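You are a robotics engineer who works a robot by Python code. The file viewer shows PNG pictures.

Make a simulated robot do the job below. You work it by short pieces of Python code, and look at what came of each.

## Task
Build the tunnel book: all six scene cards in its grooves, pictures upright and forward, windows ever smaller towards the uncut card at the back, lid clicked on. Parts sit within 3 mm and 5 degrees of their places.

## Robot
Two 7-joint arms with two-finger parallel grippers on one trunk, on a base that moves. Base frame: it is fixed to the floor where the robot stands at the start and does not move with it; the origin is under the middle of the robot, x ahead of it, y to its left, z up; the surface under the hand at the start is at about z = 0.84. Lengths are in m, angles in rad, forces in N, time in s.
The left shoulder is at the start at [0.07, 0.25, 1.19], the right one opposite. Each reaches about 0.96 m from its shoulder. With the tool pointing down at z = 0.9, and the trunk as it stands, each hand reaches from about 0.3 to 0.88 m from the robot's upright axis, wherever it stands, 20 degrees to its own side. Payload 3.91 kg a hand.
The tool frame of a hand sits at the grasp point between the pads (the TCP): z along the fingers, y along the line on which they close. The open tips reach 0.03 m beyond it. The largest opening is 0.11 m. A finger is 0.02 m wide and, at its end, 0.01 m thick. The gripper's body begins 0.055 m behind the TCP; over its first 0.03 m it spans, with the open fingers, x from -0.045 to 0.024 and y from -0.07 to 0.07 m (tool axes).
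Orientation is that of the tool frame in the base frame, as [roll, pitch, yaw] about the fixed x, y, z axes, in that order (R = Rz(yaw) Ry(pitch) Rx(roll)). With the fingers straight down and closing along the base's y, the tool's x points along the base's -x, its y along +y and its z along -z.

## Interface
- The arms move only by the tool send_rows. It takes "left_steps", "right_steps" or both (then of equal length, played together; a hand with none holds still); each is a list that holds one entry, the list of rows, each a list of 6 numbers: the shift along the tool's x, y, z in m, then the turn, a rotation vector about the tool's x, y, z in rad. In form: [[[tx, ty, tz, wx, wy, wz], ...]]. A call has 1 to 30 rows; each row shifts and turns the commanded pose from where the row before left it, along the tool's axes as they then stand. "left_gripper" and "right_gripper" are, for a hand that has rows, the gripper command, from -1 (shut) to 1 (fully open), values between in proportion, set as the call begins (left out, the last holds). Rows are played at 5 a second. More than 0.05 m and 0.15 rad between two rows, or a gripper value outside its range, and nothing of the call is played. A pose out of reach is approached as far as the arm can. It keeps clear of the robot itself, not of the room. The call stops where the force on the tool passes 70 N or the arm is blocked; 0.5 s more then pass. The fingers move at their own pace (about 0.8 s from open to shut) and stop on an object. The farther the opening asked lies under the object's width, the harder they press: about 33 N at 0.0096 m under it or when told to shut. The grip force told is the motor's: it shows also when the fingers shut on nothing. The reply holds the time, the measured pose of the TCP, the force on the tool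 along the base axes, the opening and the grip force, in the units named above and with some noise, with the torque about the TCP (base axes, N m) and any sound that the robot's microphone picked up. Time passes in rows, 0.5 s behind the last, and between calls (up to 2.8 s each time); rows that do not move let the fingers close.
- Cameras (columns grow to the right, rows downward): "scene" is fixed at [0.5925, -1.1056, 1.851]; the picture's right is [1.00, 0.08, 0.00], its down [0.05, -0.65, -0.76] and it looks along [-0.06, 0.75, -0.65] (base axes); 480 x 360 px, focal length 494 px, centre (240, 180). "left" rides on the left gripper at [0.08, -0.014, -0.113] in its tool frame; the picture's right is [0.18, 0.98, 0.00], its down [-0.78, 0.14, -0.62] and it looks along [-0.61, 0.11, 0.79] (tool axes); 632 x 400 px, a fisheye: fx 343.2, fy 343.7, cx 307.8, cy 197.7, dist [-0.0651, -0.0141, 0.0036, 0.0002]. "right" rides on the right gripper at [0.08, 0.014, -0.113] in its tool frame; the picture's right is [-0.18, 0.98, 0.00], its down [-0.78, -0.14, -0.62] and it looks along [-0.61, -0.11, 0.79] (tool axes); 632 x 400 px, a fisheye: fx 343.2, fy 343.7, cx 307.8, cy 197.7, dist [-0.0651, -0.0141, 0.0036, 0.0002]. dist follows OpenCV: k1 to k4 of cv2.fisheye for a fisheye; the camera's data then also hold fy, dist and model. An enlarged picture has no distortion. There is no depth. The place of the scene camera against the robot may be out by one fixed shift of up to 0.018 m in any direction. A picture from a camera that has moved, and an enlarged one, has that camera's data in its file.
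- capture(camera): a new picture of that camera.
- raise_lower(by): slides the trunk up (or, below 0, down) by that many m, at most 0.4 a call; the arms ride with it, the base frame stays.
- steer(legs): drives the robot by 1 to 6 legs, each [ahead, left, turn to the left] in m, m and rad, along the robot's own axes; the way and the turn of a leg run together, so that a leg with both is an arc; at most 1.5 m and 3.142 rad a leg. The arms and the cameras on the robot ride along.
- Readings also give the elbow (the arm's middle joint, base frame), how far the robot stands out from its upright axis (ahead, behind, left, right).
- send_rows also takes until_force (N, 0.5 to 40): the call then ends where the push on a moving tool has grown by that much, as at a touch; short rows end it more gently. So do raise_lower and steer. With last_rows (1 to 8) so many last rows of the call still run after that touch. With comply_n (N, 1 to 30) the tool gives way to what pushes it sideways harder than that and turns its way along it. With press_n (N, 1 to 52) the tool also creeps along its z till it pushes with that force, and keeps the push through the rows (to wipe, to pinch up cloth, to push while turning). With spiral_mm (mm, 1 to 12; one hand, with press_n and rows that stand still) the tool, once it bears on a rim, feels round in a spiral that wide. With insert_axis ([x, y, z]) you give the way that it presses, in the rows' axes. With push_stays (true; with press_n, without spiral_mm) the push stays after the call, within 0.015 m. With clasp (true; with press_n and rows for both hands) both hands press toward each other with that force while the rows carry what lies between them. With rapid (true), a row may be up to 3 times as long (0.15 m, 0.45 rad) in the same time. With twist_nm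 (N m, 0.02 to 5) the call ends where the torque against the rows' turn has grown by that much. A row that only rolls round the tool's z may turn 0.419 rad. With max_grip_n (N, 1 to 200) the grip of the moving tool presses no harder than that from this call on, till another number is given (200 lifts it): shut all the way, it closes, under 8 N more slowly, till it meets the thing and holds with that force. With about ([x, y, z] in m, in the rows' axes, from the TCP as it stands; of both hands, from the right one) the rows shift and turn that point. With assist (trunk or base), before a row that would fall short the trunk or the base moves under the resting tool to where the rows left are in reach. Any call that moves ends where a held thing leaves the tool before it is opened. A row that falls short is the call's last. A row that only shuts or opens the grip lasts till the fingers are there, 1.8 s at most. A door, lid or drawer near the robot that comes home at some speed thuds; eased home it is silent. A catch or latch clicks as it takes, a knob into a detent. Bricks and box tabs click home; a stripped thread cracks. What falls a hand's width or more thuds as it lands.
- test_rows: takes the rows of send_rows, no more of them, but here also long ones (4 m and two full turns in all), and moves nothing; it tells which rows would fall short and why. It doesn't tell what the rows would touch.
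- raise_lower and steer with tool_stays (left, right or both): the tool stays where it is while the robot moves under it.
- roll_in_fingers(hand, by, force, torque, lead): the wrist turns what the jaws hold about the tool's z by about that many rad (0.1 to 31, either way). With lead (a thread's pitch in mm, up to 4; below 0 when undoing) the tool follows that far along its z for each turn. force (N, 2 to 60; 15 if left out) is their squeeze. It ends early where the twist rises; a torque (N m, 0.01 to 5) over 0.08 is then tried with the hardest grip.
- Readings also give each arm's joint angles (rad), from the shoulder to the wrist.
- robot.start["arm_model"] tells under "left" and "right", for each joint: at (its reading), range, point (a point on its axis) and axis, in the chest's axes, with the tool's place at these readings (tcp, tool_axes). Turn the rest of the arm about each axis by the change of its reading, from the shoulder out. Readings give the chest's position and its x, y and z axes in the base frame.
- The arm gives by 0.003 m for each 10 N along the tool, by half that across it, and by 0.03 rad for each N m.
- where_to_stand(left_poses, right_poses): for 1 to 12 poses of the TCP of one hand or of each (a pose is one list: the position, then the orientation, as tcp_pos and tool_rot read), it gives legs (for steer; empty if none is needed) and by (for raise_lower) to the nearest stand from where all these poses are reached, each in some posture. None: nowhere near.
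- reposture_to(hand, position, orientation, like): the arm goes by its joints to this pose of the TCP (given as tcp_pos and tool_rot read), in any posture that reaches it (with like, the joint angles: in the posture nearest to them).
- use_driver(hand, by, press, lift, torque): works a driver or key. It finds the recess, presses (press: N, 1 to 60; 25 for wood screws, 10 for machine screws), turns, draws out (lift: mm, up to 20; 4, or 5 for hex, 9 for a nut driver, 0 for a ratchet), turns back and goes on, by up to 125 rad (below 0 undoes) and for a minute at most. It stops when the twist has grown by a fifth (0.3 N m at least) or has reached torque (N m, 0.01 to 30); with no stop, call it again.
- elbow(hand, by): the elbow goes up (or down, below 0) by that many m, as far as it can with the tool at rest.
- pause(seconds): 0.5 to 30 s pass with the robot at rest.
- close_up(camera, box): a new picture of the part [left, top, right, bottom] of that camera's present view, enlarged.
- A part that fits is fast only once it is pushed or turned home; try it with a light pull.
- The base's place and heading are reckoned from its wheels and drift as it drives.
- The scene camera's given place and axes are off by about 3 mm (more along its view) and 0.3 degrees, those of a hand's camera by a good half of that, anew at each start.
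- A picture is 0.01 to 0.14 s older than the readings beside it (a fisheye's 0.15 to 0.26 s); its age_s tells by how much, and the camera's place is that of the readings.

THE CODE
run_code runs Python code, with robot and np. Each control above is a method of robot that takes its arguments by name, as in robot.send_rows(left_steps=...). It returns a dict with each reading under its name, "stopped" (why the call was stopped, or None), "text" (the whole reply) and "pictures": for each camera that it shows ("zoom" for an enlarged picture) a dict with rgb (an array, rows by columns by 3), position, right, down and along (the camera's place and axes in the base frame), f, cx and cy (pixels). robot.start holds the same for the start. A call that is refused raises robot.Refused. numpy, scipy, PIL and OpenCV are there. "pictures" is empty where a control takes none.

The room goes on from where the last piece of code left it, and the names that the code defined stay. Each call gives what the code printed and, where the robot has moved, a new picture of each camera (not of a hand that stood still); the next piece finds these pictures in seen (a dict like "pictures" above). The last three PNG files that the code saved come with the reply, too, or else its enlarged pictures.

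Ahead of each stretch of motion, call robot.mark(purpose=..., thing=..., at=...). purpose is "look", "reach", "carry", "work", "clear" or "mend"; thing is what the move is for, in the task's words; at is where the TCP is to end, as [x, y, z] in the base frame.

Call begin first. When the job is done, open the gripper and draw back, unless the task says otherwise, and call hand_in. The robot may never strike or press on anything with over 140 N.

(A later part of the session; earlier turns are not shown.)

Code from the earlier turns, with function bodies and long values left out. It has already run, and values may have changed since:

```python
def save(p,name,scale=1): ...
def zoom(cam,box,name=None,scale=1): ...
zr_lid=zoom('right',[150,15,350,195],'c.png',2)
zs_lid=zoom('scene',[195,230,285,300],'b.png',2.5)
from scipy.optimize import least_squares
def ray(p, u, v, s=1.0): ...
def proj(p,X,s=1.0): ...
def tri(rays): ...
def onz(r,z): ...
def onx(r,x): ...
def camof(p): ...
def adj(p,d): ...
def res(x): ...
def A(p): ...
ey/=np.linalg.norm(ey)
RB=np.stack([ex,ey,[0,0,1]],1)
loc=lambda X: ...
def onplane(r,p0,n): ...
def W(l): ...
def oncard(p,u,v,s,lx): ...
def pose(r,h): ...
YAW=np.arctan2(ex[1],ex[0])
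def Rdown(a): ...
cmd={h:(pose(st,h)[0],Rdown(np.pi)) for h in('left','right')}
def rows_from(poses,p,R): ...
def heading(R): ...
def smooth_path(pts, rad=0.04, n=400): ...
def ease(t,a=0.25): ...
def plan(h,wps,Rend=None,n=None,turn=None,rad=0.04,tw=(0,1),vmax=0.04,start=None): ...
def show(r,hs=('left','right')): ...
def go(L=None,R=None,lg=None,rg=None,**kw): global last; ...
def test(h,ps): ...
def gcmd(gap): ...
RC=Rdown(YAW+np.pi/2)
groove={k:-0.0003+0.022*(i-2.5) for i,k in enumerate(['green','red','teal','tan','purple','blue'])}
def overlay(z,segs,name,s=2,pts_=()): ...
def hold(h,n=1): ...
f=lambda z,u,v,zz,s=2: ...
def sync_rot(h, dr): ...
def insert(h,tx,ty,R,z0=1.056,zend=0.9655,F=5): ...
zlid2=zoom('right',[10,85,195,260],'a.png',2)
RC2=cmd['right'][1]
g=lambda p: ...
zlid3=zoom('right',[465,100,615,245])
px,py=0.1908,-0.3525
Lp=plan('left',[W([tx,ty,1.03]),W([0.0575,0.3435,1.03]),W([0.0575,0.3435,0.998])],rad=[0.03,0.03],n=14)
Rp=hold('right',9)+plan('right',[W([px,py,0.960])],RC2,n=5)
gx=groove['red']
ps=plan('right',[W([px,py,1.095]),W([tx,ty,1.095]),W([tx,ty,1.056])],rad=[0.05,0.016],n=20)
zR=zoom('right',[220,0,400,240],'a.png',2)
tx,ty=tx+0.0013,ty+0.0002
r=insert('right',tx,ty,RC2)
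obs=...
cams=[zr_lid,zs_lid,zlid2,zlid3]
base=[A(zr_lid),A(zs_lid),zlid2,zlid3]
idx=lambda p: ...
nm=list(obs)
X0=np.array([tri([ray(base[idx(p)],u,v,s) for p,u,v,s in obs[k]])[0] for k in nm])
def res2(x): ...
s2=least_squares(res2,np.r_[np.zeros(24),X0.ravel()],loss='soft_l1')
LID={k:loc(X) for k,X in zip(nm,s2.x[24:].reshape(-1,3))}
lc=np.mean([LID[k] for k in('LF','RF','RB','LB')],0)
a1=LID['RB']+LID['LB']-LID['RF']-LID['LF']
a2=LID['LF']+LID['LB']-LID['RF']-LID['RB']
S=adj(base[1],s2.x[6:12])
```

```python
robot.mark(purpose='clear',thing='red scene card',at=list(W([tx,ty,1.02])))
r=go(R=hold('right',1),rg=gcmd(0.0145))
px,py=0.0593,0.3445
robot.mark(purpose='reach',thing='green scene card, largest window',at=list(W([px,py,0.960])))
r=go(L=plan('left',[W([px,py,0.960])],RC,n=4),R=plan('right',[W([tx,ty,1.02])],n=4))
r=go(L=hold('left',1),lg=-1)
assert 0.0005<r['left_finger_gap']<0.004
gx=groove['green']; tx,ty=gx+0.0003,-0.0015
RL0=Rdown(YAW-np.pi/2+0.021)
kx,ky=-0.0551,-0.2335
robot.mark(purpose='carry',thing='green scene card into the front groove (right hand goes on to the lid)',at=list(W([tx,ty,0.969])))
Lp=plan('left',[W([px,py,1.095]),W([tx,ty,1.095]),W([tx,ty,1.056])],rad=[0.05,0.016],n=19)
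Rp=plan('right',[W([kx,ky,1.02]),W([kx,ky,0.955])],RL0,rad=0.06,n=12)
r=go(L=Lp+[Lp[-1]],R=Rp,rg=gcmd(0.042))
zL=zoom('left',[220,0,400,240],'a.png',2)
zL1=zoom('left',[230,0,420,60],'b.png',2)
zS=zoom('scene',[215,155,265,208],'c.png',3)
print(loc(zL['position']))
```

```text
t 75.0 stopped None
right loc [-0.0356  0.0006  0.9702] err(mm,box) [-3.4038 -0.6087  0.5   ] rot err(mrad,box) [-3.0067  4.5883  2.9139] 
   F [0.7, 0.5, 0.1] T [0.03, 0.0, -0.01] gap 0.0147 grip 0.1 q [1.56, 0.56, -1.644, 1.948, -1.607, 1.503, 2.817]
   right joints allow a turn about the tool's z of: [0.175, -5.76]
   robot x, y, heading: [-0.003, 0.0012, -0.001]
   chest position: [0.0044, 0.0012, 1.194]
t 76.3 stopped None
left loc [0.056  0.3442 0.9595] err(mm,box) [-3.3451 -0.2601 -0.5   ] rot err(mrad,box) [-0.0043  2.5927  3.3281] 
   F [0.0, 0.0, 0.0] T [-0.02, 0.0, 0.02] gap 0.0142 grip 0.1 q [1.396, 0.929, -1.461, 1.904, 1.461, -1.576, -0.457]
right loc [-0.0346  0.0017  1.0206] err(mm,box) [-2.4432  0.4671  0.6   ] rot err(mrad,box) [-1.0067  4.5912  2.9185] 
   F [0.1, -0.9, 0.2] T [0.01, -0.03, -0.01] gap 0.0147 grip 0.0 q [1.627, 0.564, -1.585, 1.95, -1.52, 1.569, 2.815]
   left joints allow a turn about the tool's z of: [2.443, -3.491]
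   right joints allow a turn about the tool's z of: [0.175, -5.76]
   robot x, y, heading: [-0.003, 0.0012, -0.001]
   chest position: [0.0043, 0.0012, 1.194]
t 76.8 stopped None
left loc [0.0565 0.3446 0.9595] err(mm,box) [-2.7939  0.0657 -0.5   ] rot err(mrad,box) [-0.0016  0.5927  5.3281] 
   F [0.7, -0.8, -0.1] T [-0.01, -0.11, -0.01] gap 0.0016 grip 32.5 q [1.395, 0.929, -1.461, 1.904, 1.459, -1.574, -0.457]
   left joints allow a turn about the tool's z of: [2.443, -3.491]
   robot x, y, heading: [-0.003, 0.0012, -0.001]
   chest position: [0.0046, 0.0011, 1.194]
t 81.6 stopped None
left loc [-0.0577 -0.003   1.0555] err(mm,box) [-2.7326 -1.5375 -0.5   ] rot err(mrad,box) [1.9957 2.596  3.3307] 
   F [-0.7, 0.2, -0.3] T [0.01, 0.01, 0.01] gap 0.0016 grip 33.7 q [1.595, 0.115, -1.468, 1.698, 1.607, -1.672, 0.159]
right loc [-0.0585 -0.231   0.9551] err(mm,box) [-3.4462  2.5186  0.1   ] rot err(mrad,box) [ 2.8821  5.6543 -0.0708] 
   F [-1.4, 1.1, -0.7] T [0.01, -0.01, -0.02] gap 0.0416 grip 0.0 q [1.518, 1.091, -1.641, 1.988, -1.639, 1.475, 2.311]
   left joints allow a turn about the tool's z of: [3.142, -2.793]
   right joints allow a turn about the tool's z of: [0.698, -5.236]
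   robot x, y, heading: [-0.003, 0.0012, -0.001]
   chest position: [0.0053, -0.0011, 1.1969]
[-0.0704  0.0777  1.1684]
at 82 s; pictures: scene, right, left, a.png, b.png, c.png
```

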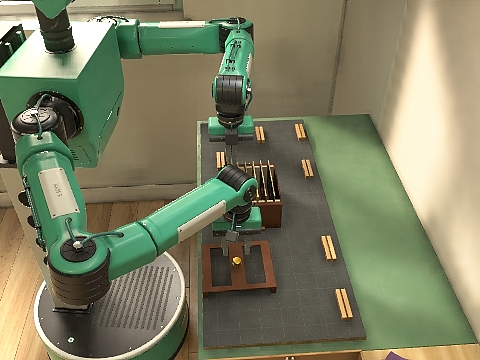

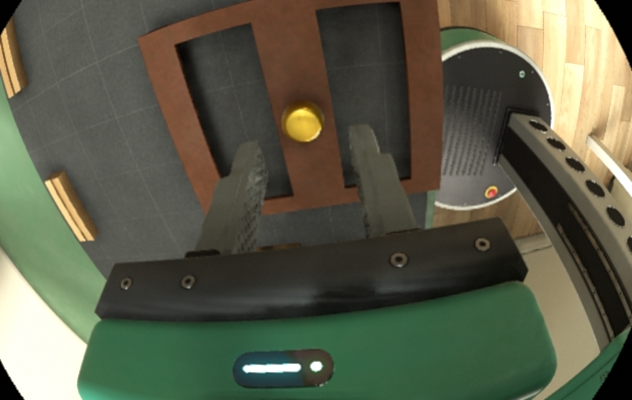

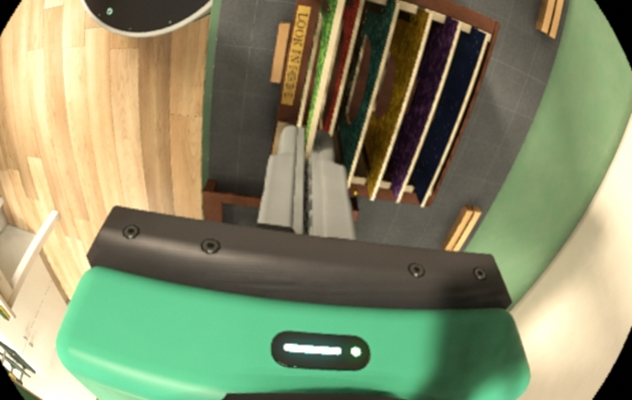

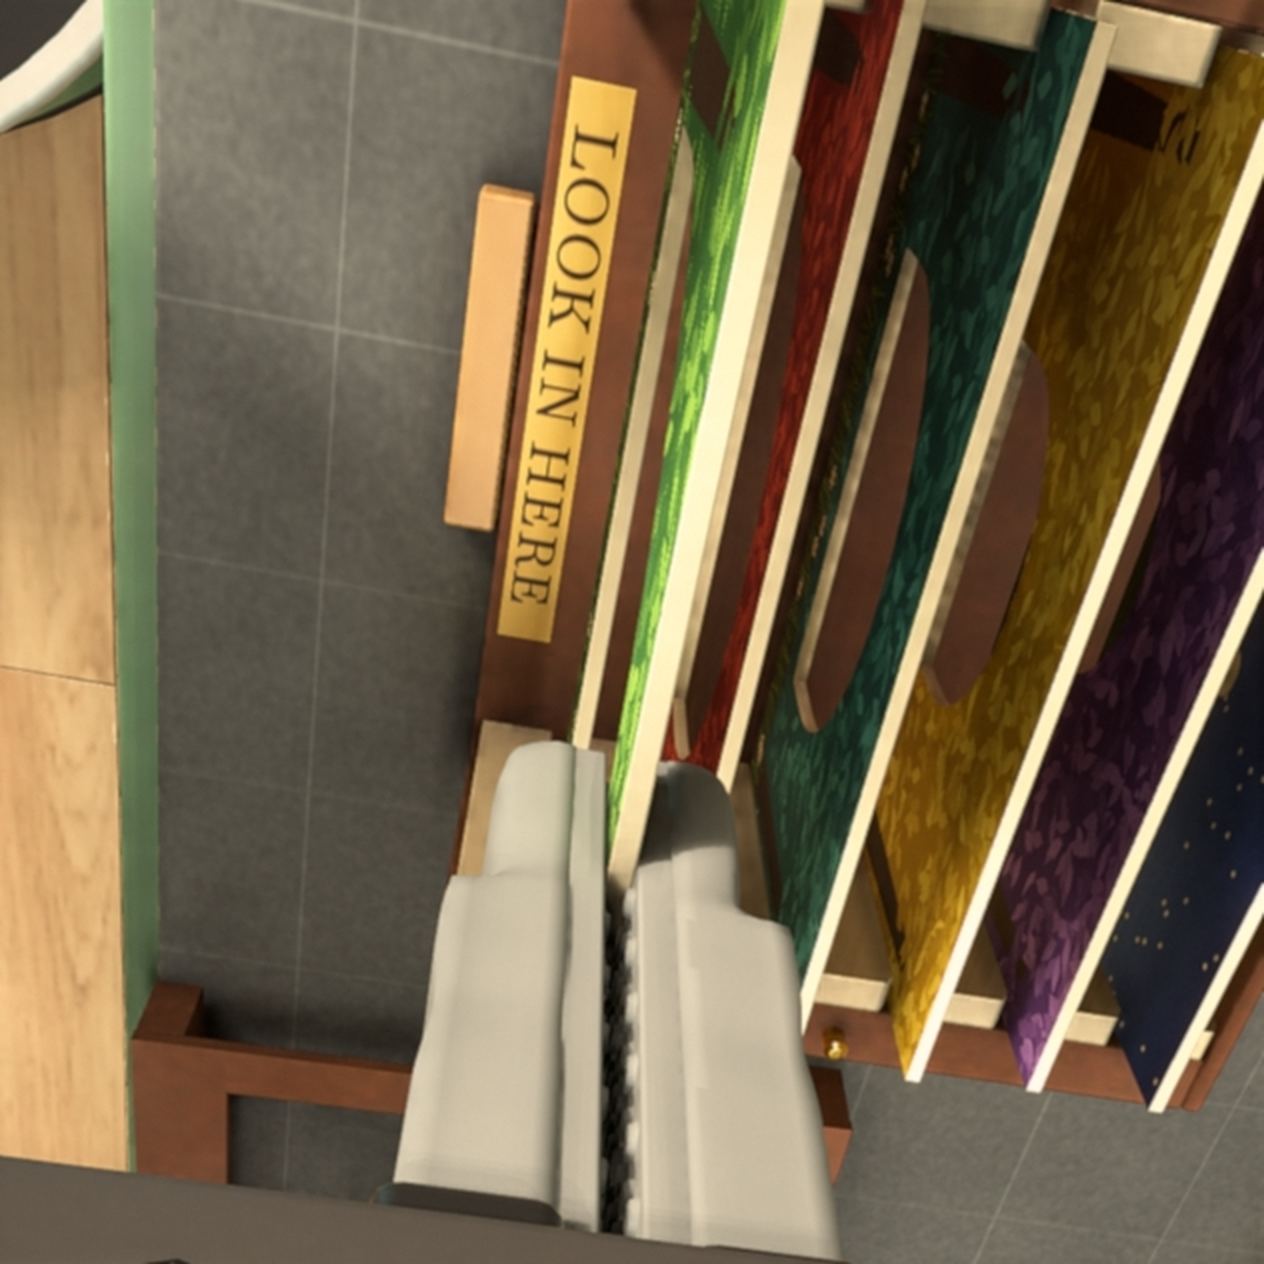

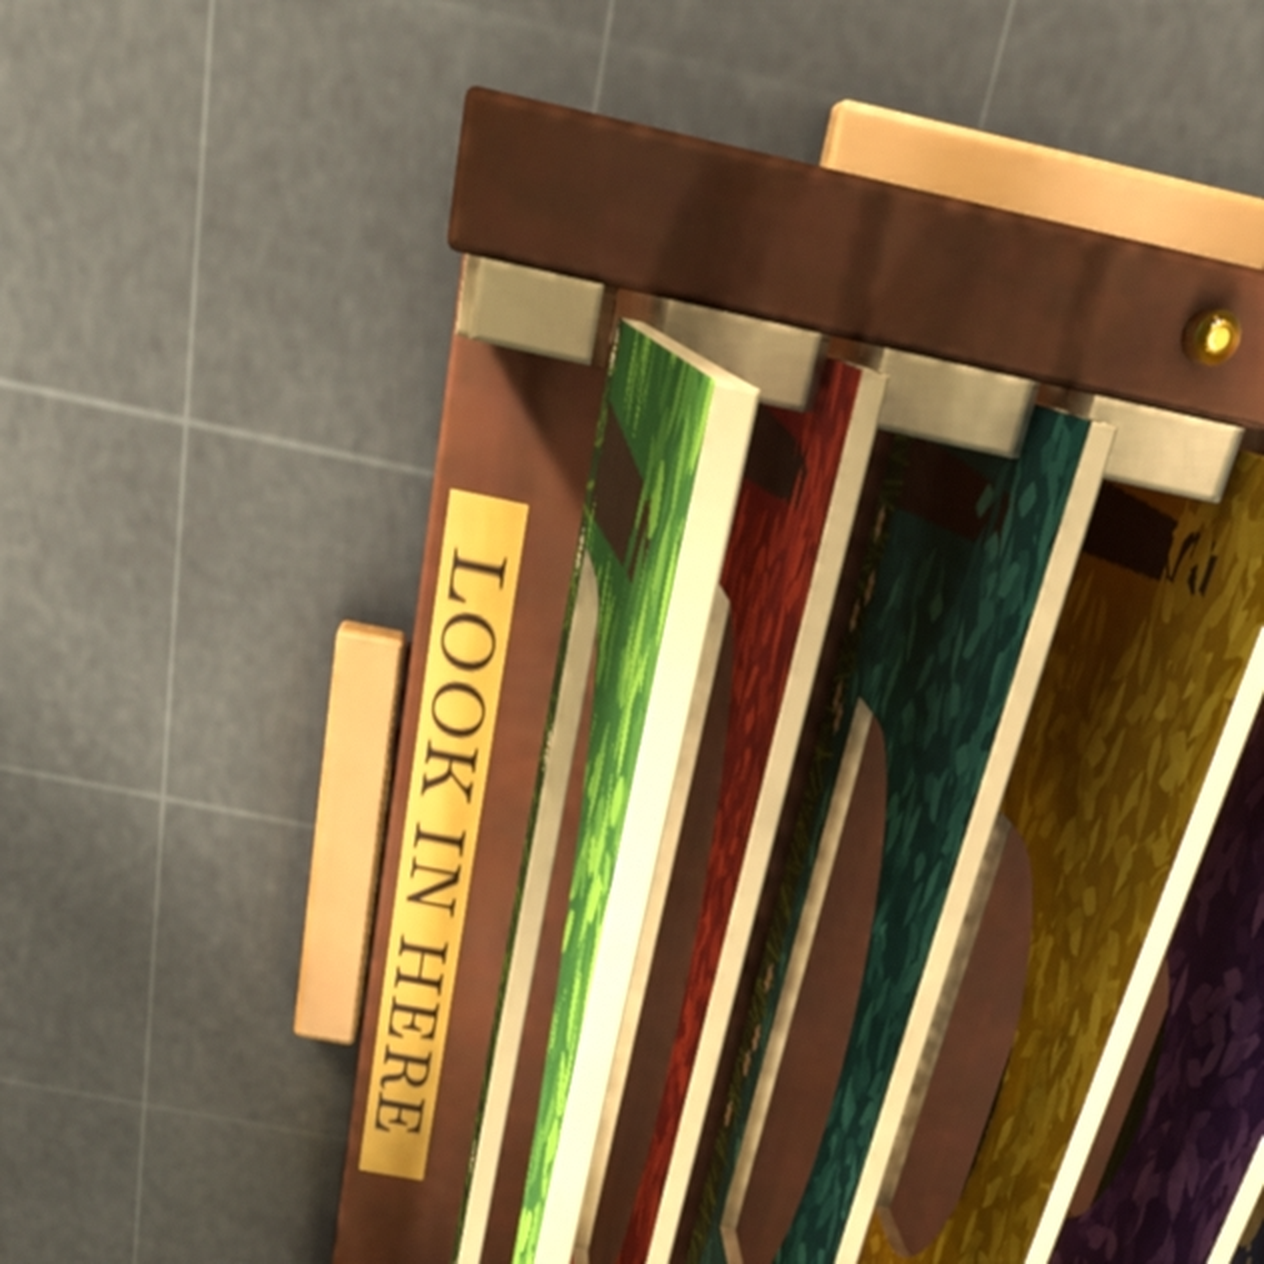

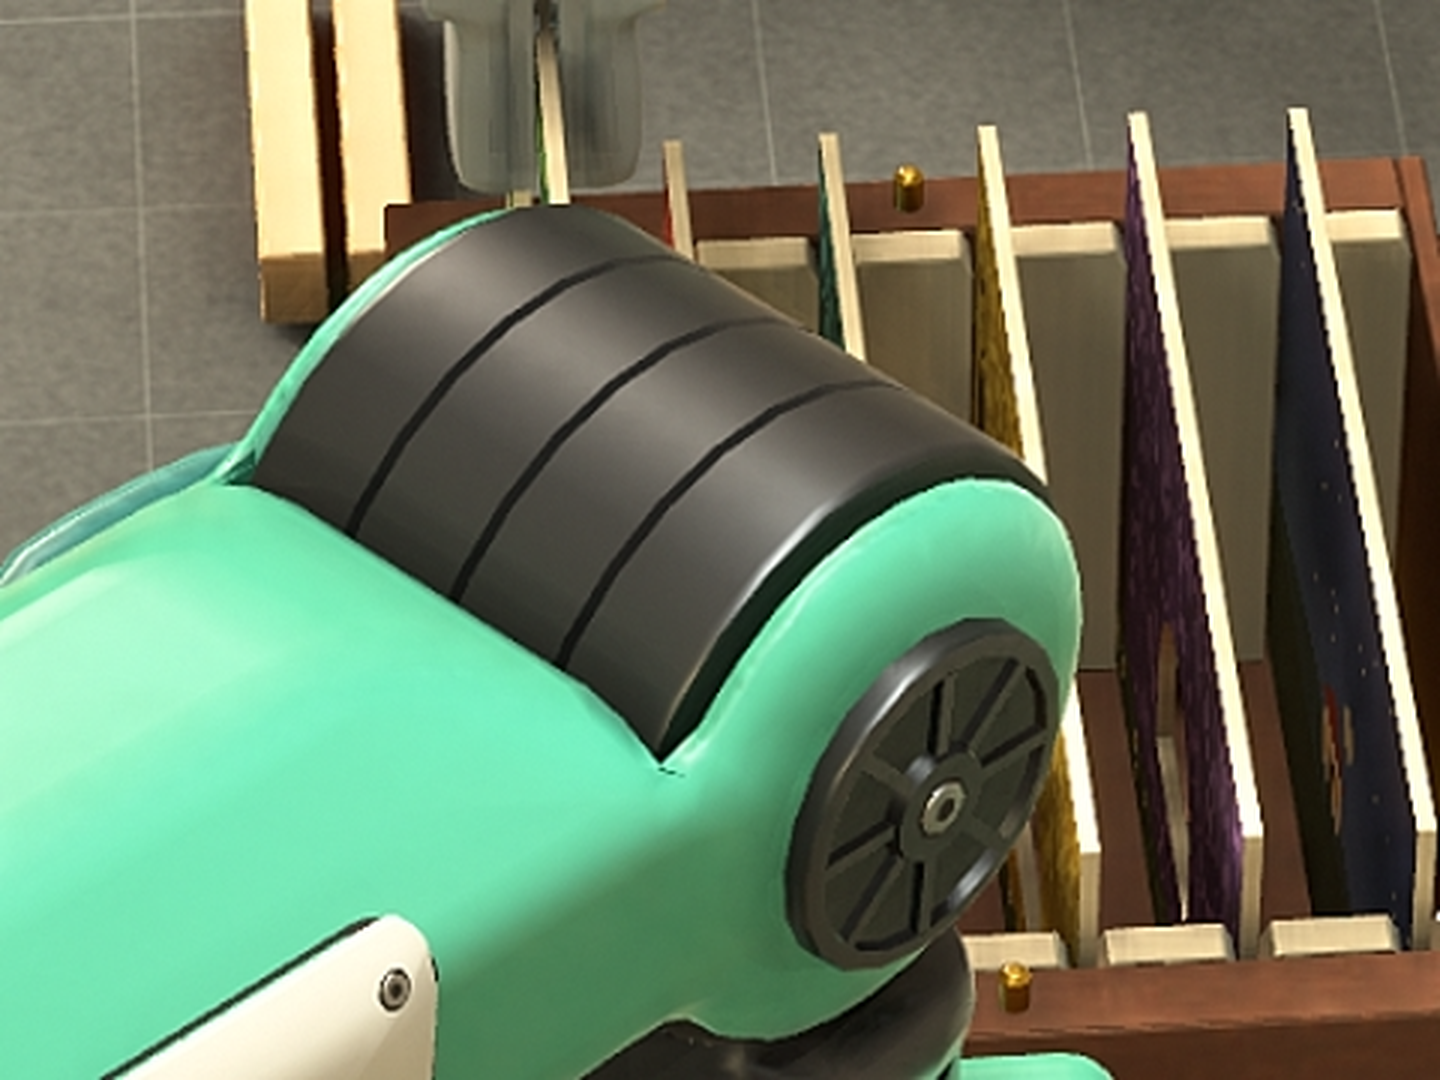

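```python
tx,ty=tx+0.0002,ty+0.0013
r=insert('left',tx,ty,RC,zend=0.965)
zL1=zoom('left',[230,0,420,60],'c.png',1.5)
zK=zoom('right',[130,0,450,225],'a.png',2)
zK1=zoom('right',[230,80,390,190],'b.png',2)
print(loc(zK['position']))
```

```text
t 86.1 stopped stopped in row 11 (left hand): the force on the tool changed by as much as was asked; the commanded pose now lies on the row's line, as far along as the tool got
left loc [-0.0575 -0.0021  0.9689] err(mm,box) [-2.6931 -1.8615  3.9   ] rot err(mrad,box) [1.9931 2.598  5.3307] 
   F [0.1, -0.6, 1.0] T [-0.01, 0.01, 0.04] gap 0.0016 grip 32.9 q [1.473, 0.124, -1.56, 1.703, 1.475, -1.581, 0.152]
   left joints allow a turn about the tool's z of: [3.142, -2.967]
   robot x, y, heading: [-0.003, 0.0012, -0.001]
   chest position: [0.0052, -0.0012, 1.1969]
   stopped in row 11 (left hand): the force on the tool changed by as much as was asked; the commanded pose now lies on the row's line, as far along as the tool got
[-0.0712 -0.312   1.0688]
at 86 s; pictures: scene, left, c.png, a.png, b.png
```

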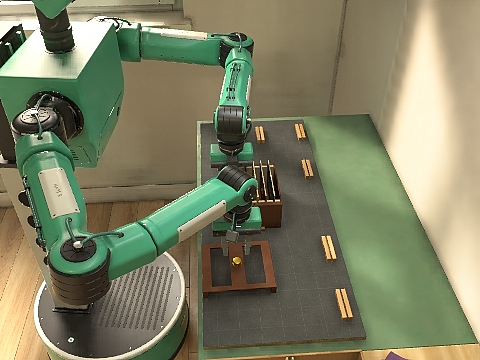

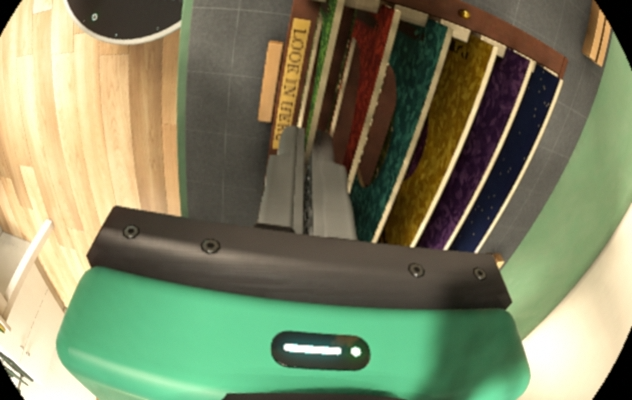

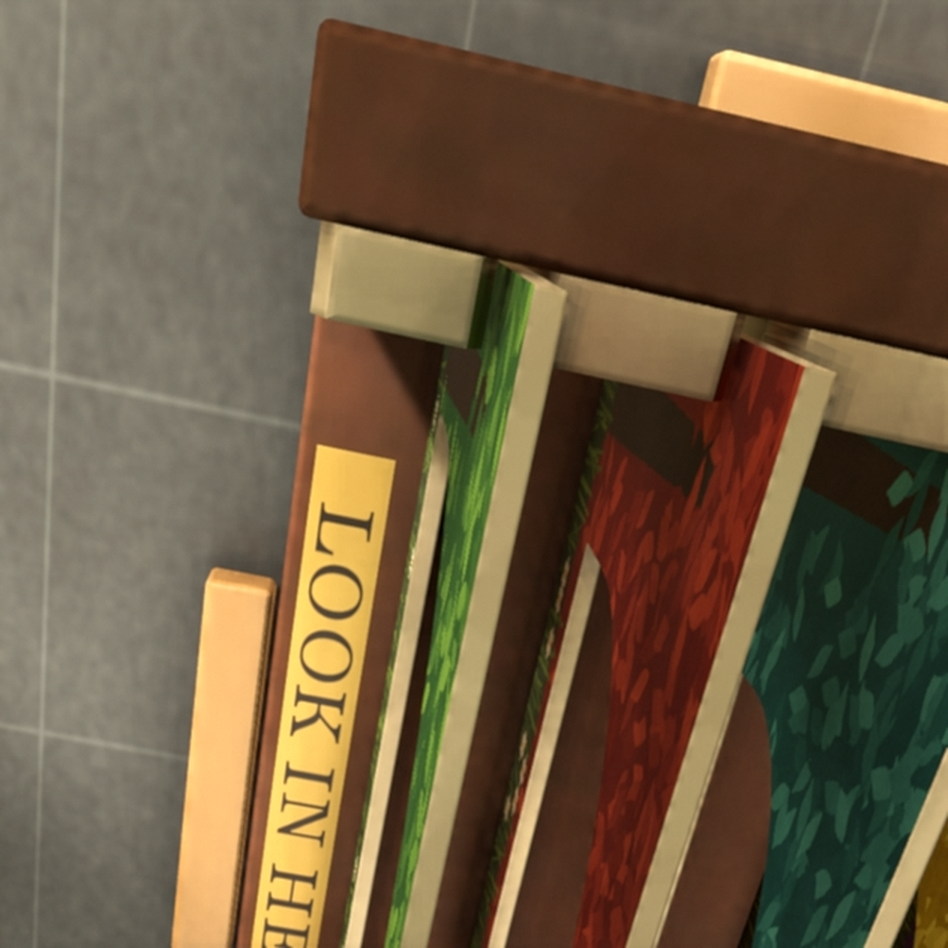

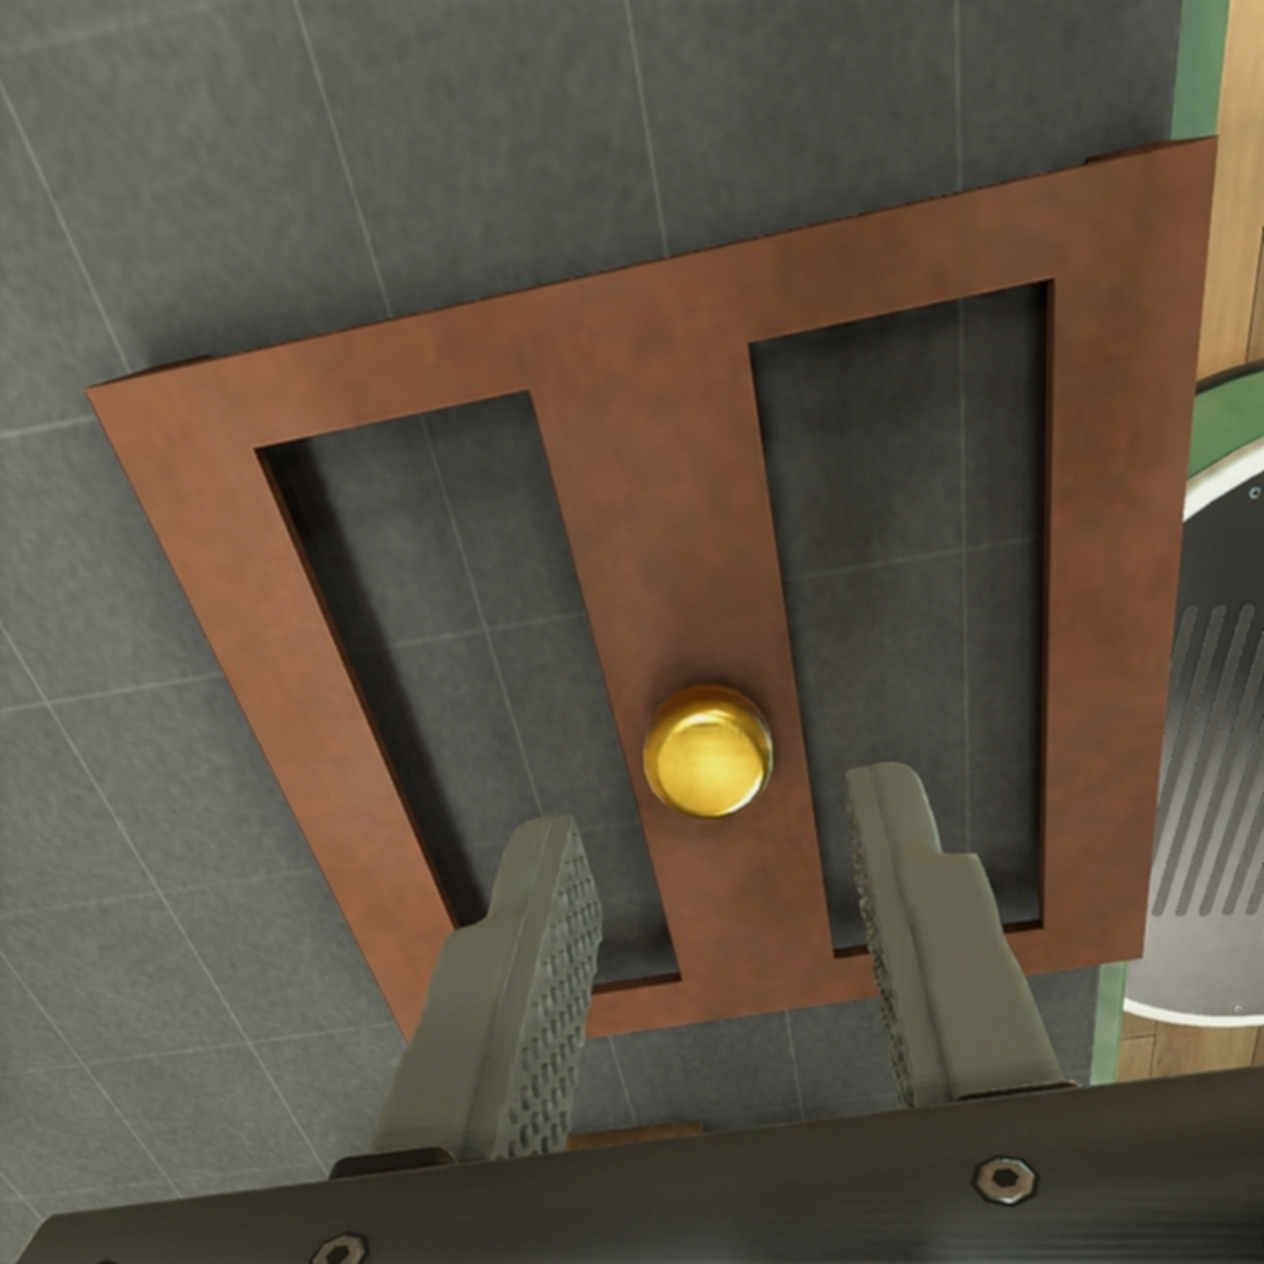

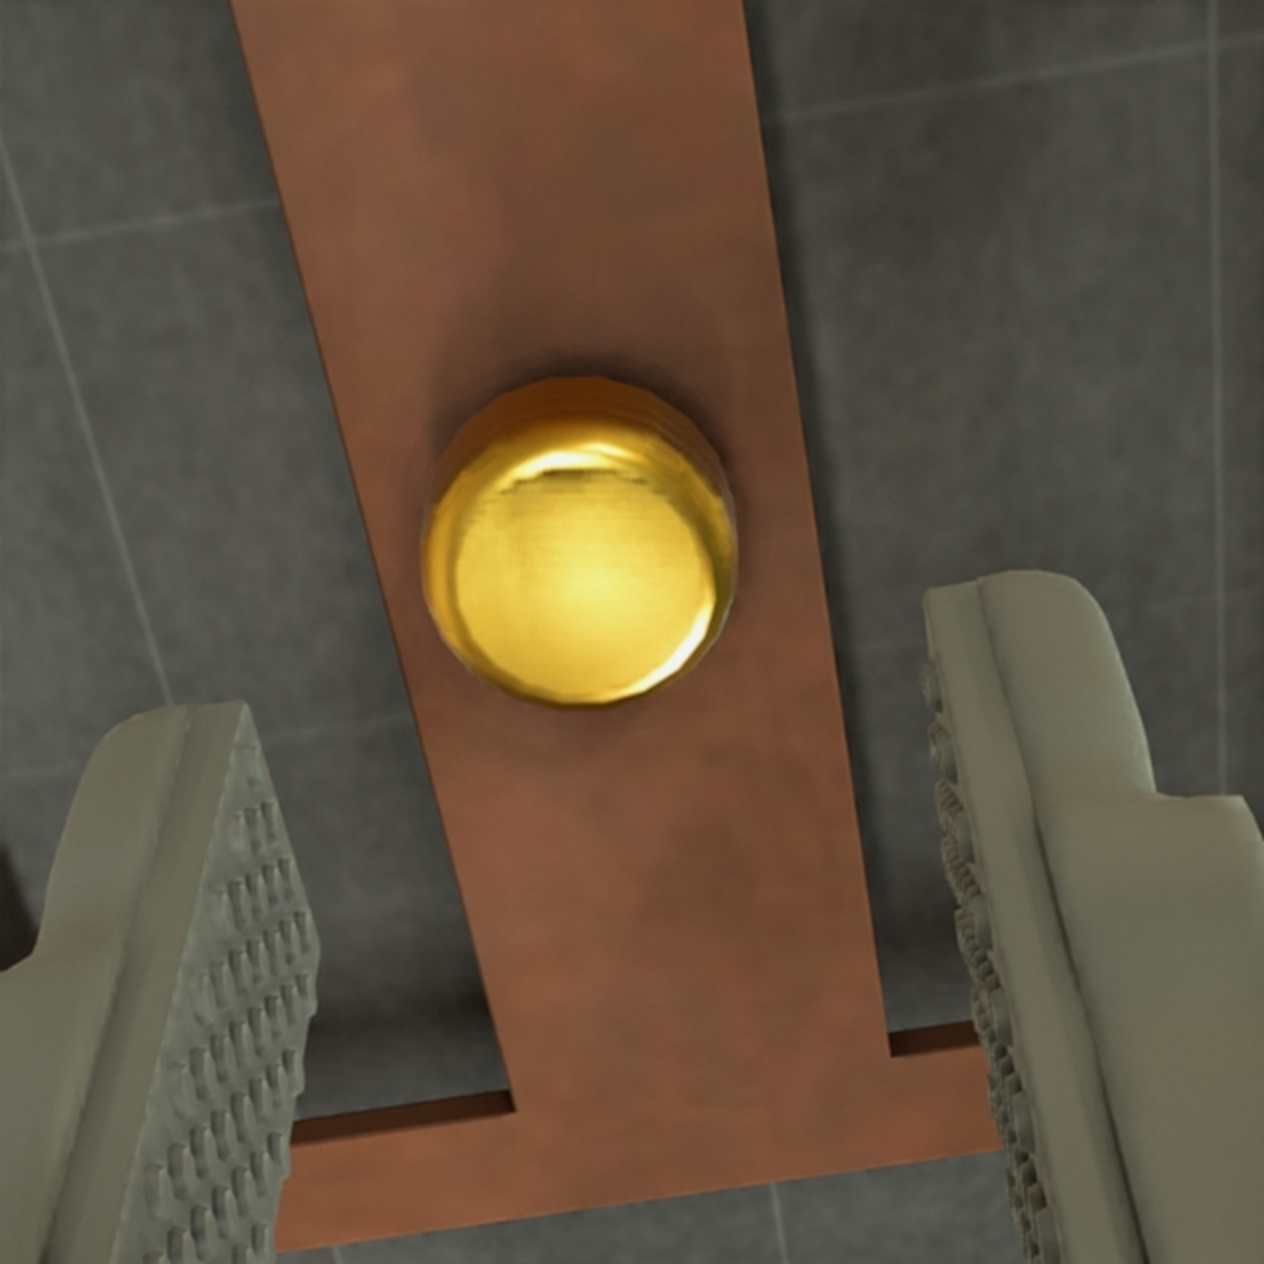

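```python
cam=loc(zK['position'])
q=np.array([f(zK,u,v,0.875) for u,v in[(86,389),(1217,138),(1142,957),(254,449),(1055,279),(1042,927),(529,391),(749,343),(682,980),(833,958)]]); print(q)
print('centre',(q[0]+q[2])/2,q[6:].mean(0),'yaw',np.arctan2(*(q[0]-q[1])[[1,0]]),np.arctan2(-(q[2]-q[1])[0],(q[2]-q[1])[1]))
print('knob',f(zK1,582,585,0.8933))
xt=cmd['right'][1].apply([1,0,0])
tips=[loc(onplane(ray(zK1,u,v,2),np.array(zK['position'])-0.07*xt,xt)) for u,v in[(247,703),(925,592)]]; print(tips,'tcp',np.mean(tips,0)-0.01*(xt@RB), 'cmd',loc(cmd['right'][0]))
```

```text
[[ 0.0354 -0.3024  0.875 ]
 [-0.1448 -0.3058  0.875 ]
 [-0.1478 -0.1542  0.875 ]
 [ 0.012  -0.2896  0.875 ]
 [-0.122  -0.2922  0.875 ]
 [-0.1241 -0.1668  0.875 ]
 [-0.0366 -0.2905  0.875 ]
 [-0.0735 -0.2914  0.875 ]
 [-0.0391 -0.1652  0.875 ]
 [-0.0755 -0.1658  0.875 ]]
centre [-0.0562 -0.2283  0.875 ] [-0.0562 -0.2282  0.875 ] yaw 0.018406453543875434 0.019605094120496852
knob [-0.0563 -0.2276  0.8933]
[array([-0.0379, -0.2413,  0.931 ]), array([-0.0796, -0.2422,  0.9313])] tcp [-0.0589 -0.2317  0.9312] cmd [-0.0551 -0.2335  0.955 ]
at 86 s; pictures: none, as the robot has not moved
```

```python
Z3=adj(base[3],s2.x[18:24]); S_=adj(base[1],s2.x[6:12])
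print('rail',[f(Z3,u,v,0.8503) for u,v in[(110,455),(163,445),(1022,290),(958,302)]],[f(S_,u,v,0.8503,2.5) for u,v in[(128,879),(191,874),(1003,813),(1065,808)]])
robot.mark(purpose='clear',thing='green scene card',at=list(W([tx,ty,1.02])))
r=go(L=hold('left',1),lg=gcmd(0.0145))
sync_rot('right',[0,4.5,0])
kx,ky=-0.0551+0.0022,-0.2335+0.0022
robot.mark(purpose='reach',thing='lid, by its knob',at=list(W([kx,ky,0.909])))
r=go(L=plan('left',[W([tx,ty,1.025])],n=5),R=plan('right',[W([kx,ky,0.909])],RL0,n=5))
r=go(R=hold('right',1),rg=-1)
zK2=zoom('right',[110,0,480,225],'a.png',2)
```

```text
rail [array([ 0.0355, -0.3059,  0.8503]), array([ 0.0243, -0.3062,  0.8503]), array([-0.1424, -0.3099,  0.8503]), array([-0.1309, -0.3095,  0.8503])] [array([-0.1425, -0.3103,  0.8503]), array([-0.1306, -0.3099,  0.8503]), array([ 0.0236, -0.3064,  0.8503]), array([ 0.0355, -0.306 ,  0.8503])]
t 86.7 stopped None
left loc [-0.0575 -0.0022  0.9689] err(mm,box) [-2.7072 -1.9605  0.3   ] rot err(mrad,box) [3.9907 5.5993 3.3393] 
   F [-0.6, 0.1, -1.0] T [0.0, 0.0, 0.01] gap 0.0141 grip 0.1 q [1.473, 0.124, -1.56, 1.703, 1.477, -1.583, 0.152]
   left joints allow a turn about the tool's z of: [3.142, -2.967]
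   robot x, y, heading: [-0.003, 0.0012, -0.001]
   chest position: [0.0053, -0.0012, 1.1969]
t 88.1 stopped None
left loc [-0.0572 -0.0006  1.0248] err(mm,box) [-2.3835 -0.3904 -0.2   ] rot err(mrad,box) [1.9907 5.596  3.3337] 
   F [0.4, -0.2, -0.5] T [0.0, 0.01, -0.06] gap 0.0141 grip 0.1 q [1.552, 0.12, -1.477, 1.705, 1.566, -1.665, 0.159]
right loc [-0.0568 -0.2304  0.9091] err(mm,box) [-3.8507  0.8719  0.1   ] rot err(mrad,box) [ 2.8821  5.6543 -0.0708] 
   F [-0.5, 0.6, -0.2] T [0.03, 0.01, -0.01] gap 0.0416 grip 0.1 q [1.459, 1.072, -1.67, 1.965, -1.695, 1.412, 2.318]
   left joints allow a turn about the tool's z of: [3.142, -2.793]
   right joints allow a turn about the tool's z of: [0.698, -5.236]
   robot x, y, heading: [-0.003, 0.0012, -0.001]
   chest position: [0.0036, -0.0019, 1.1881]
t 88.6 stopped None
right loc [-0.0571 -0.2308  0.909 ] err(mm,box) [-4.2039  0.518   0.    ] rot err(mrad,box) [ 4.0325 -1.5085 -0.0824] 
   F [-1.4, -0.2, 0.1] T [0.0, -0.07, -0.01] gap 0.0229 grip 32.8 q [1.457, 1.075, -1.67, 1.969, -1.7, 1.407, 2.318]
   right joints allow a turn about the tool's z of: [0.698, -5.236]
   robot x, y, heading: [-0.003, 0.0012, -0.001]
   chest position: [0.0034, -0.002, 1.1882]
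at 89 s; pictures: scene, right, left, a.png
```

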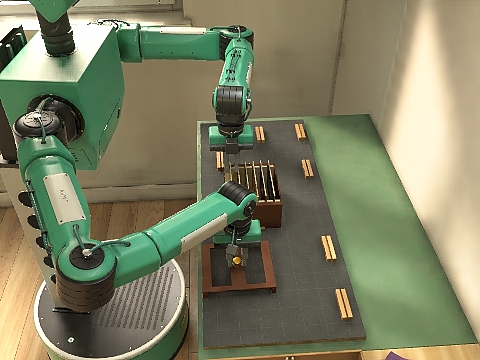

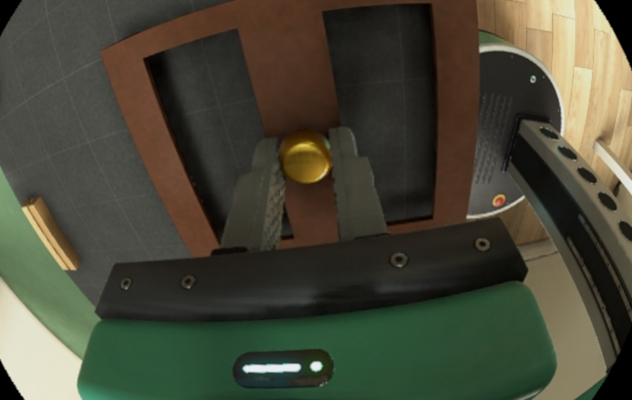

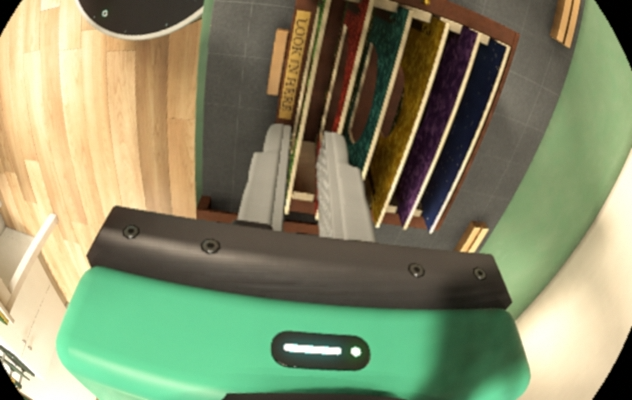

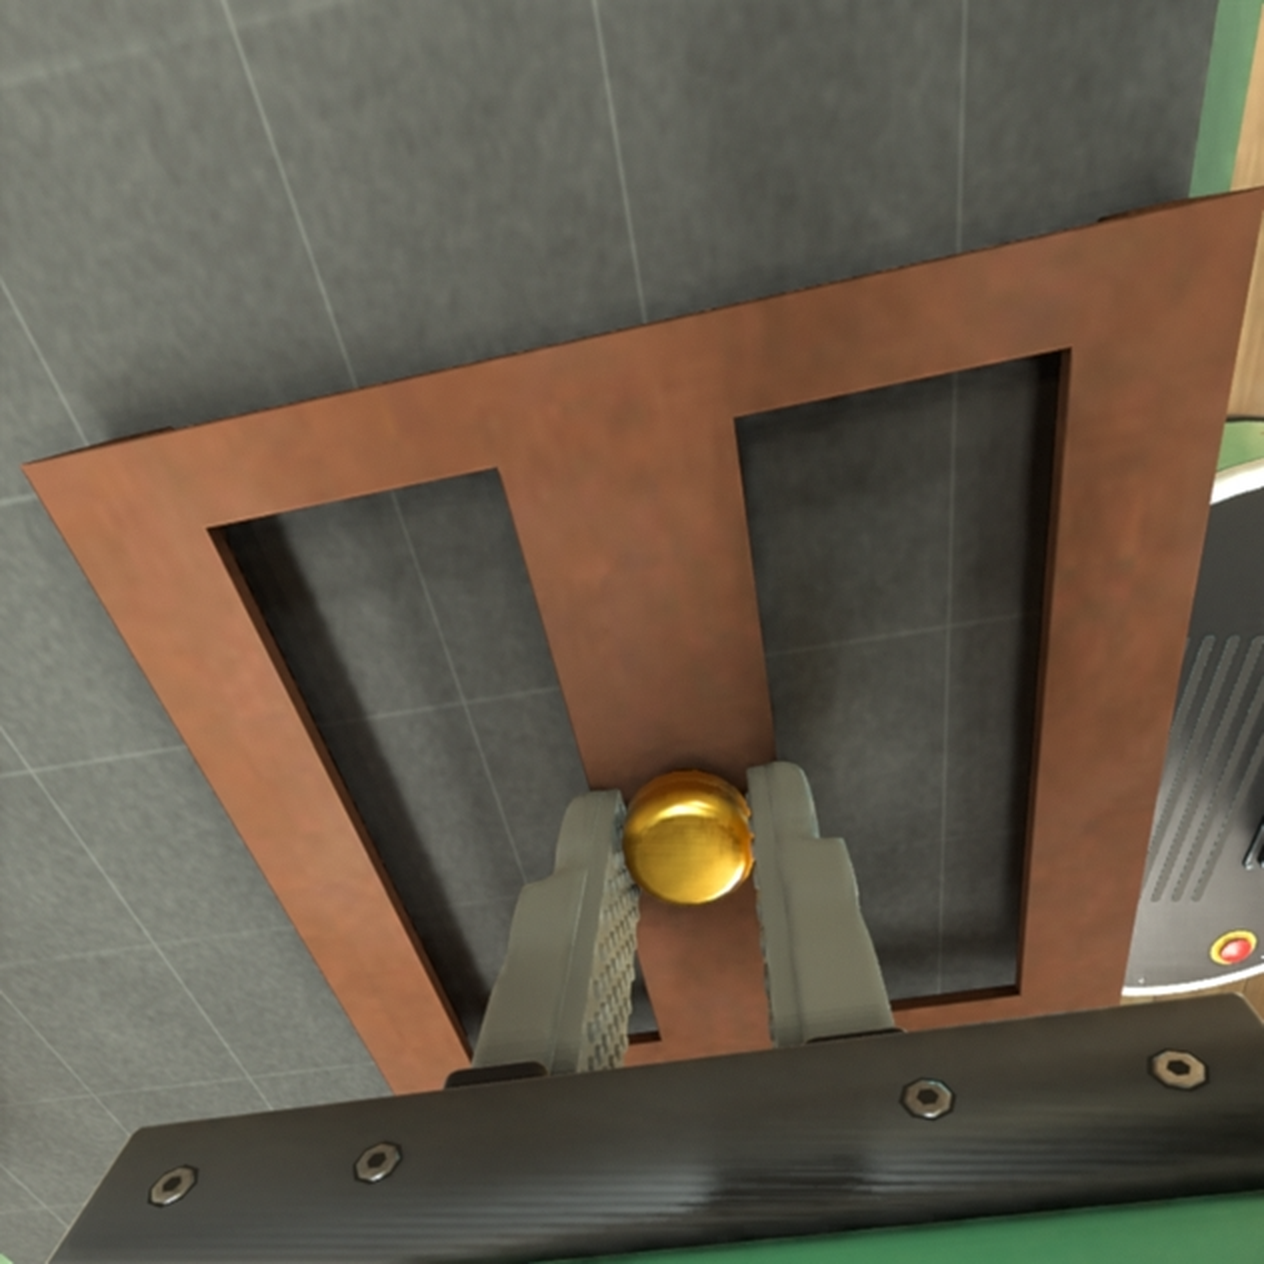

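```python
zC=zoom('left',[285,0,535,120],'a.png',2)
print(loc(zC['position']))
zS=zoom('scene',[218,155,288,208],'b.png',3)
```

```text
[-0.0708  0.0779  1.1393]
at 89 s; pictures: a.png, b.png
```

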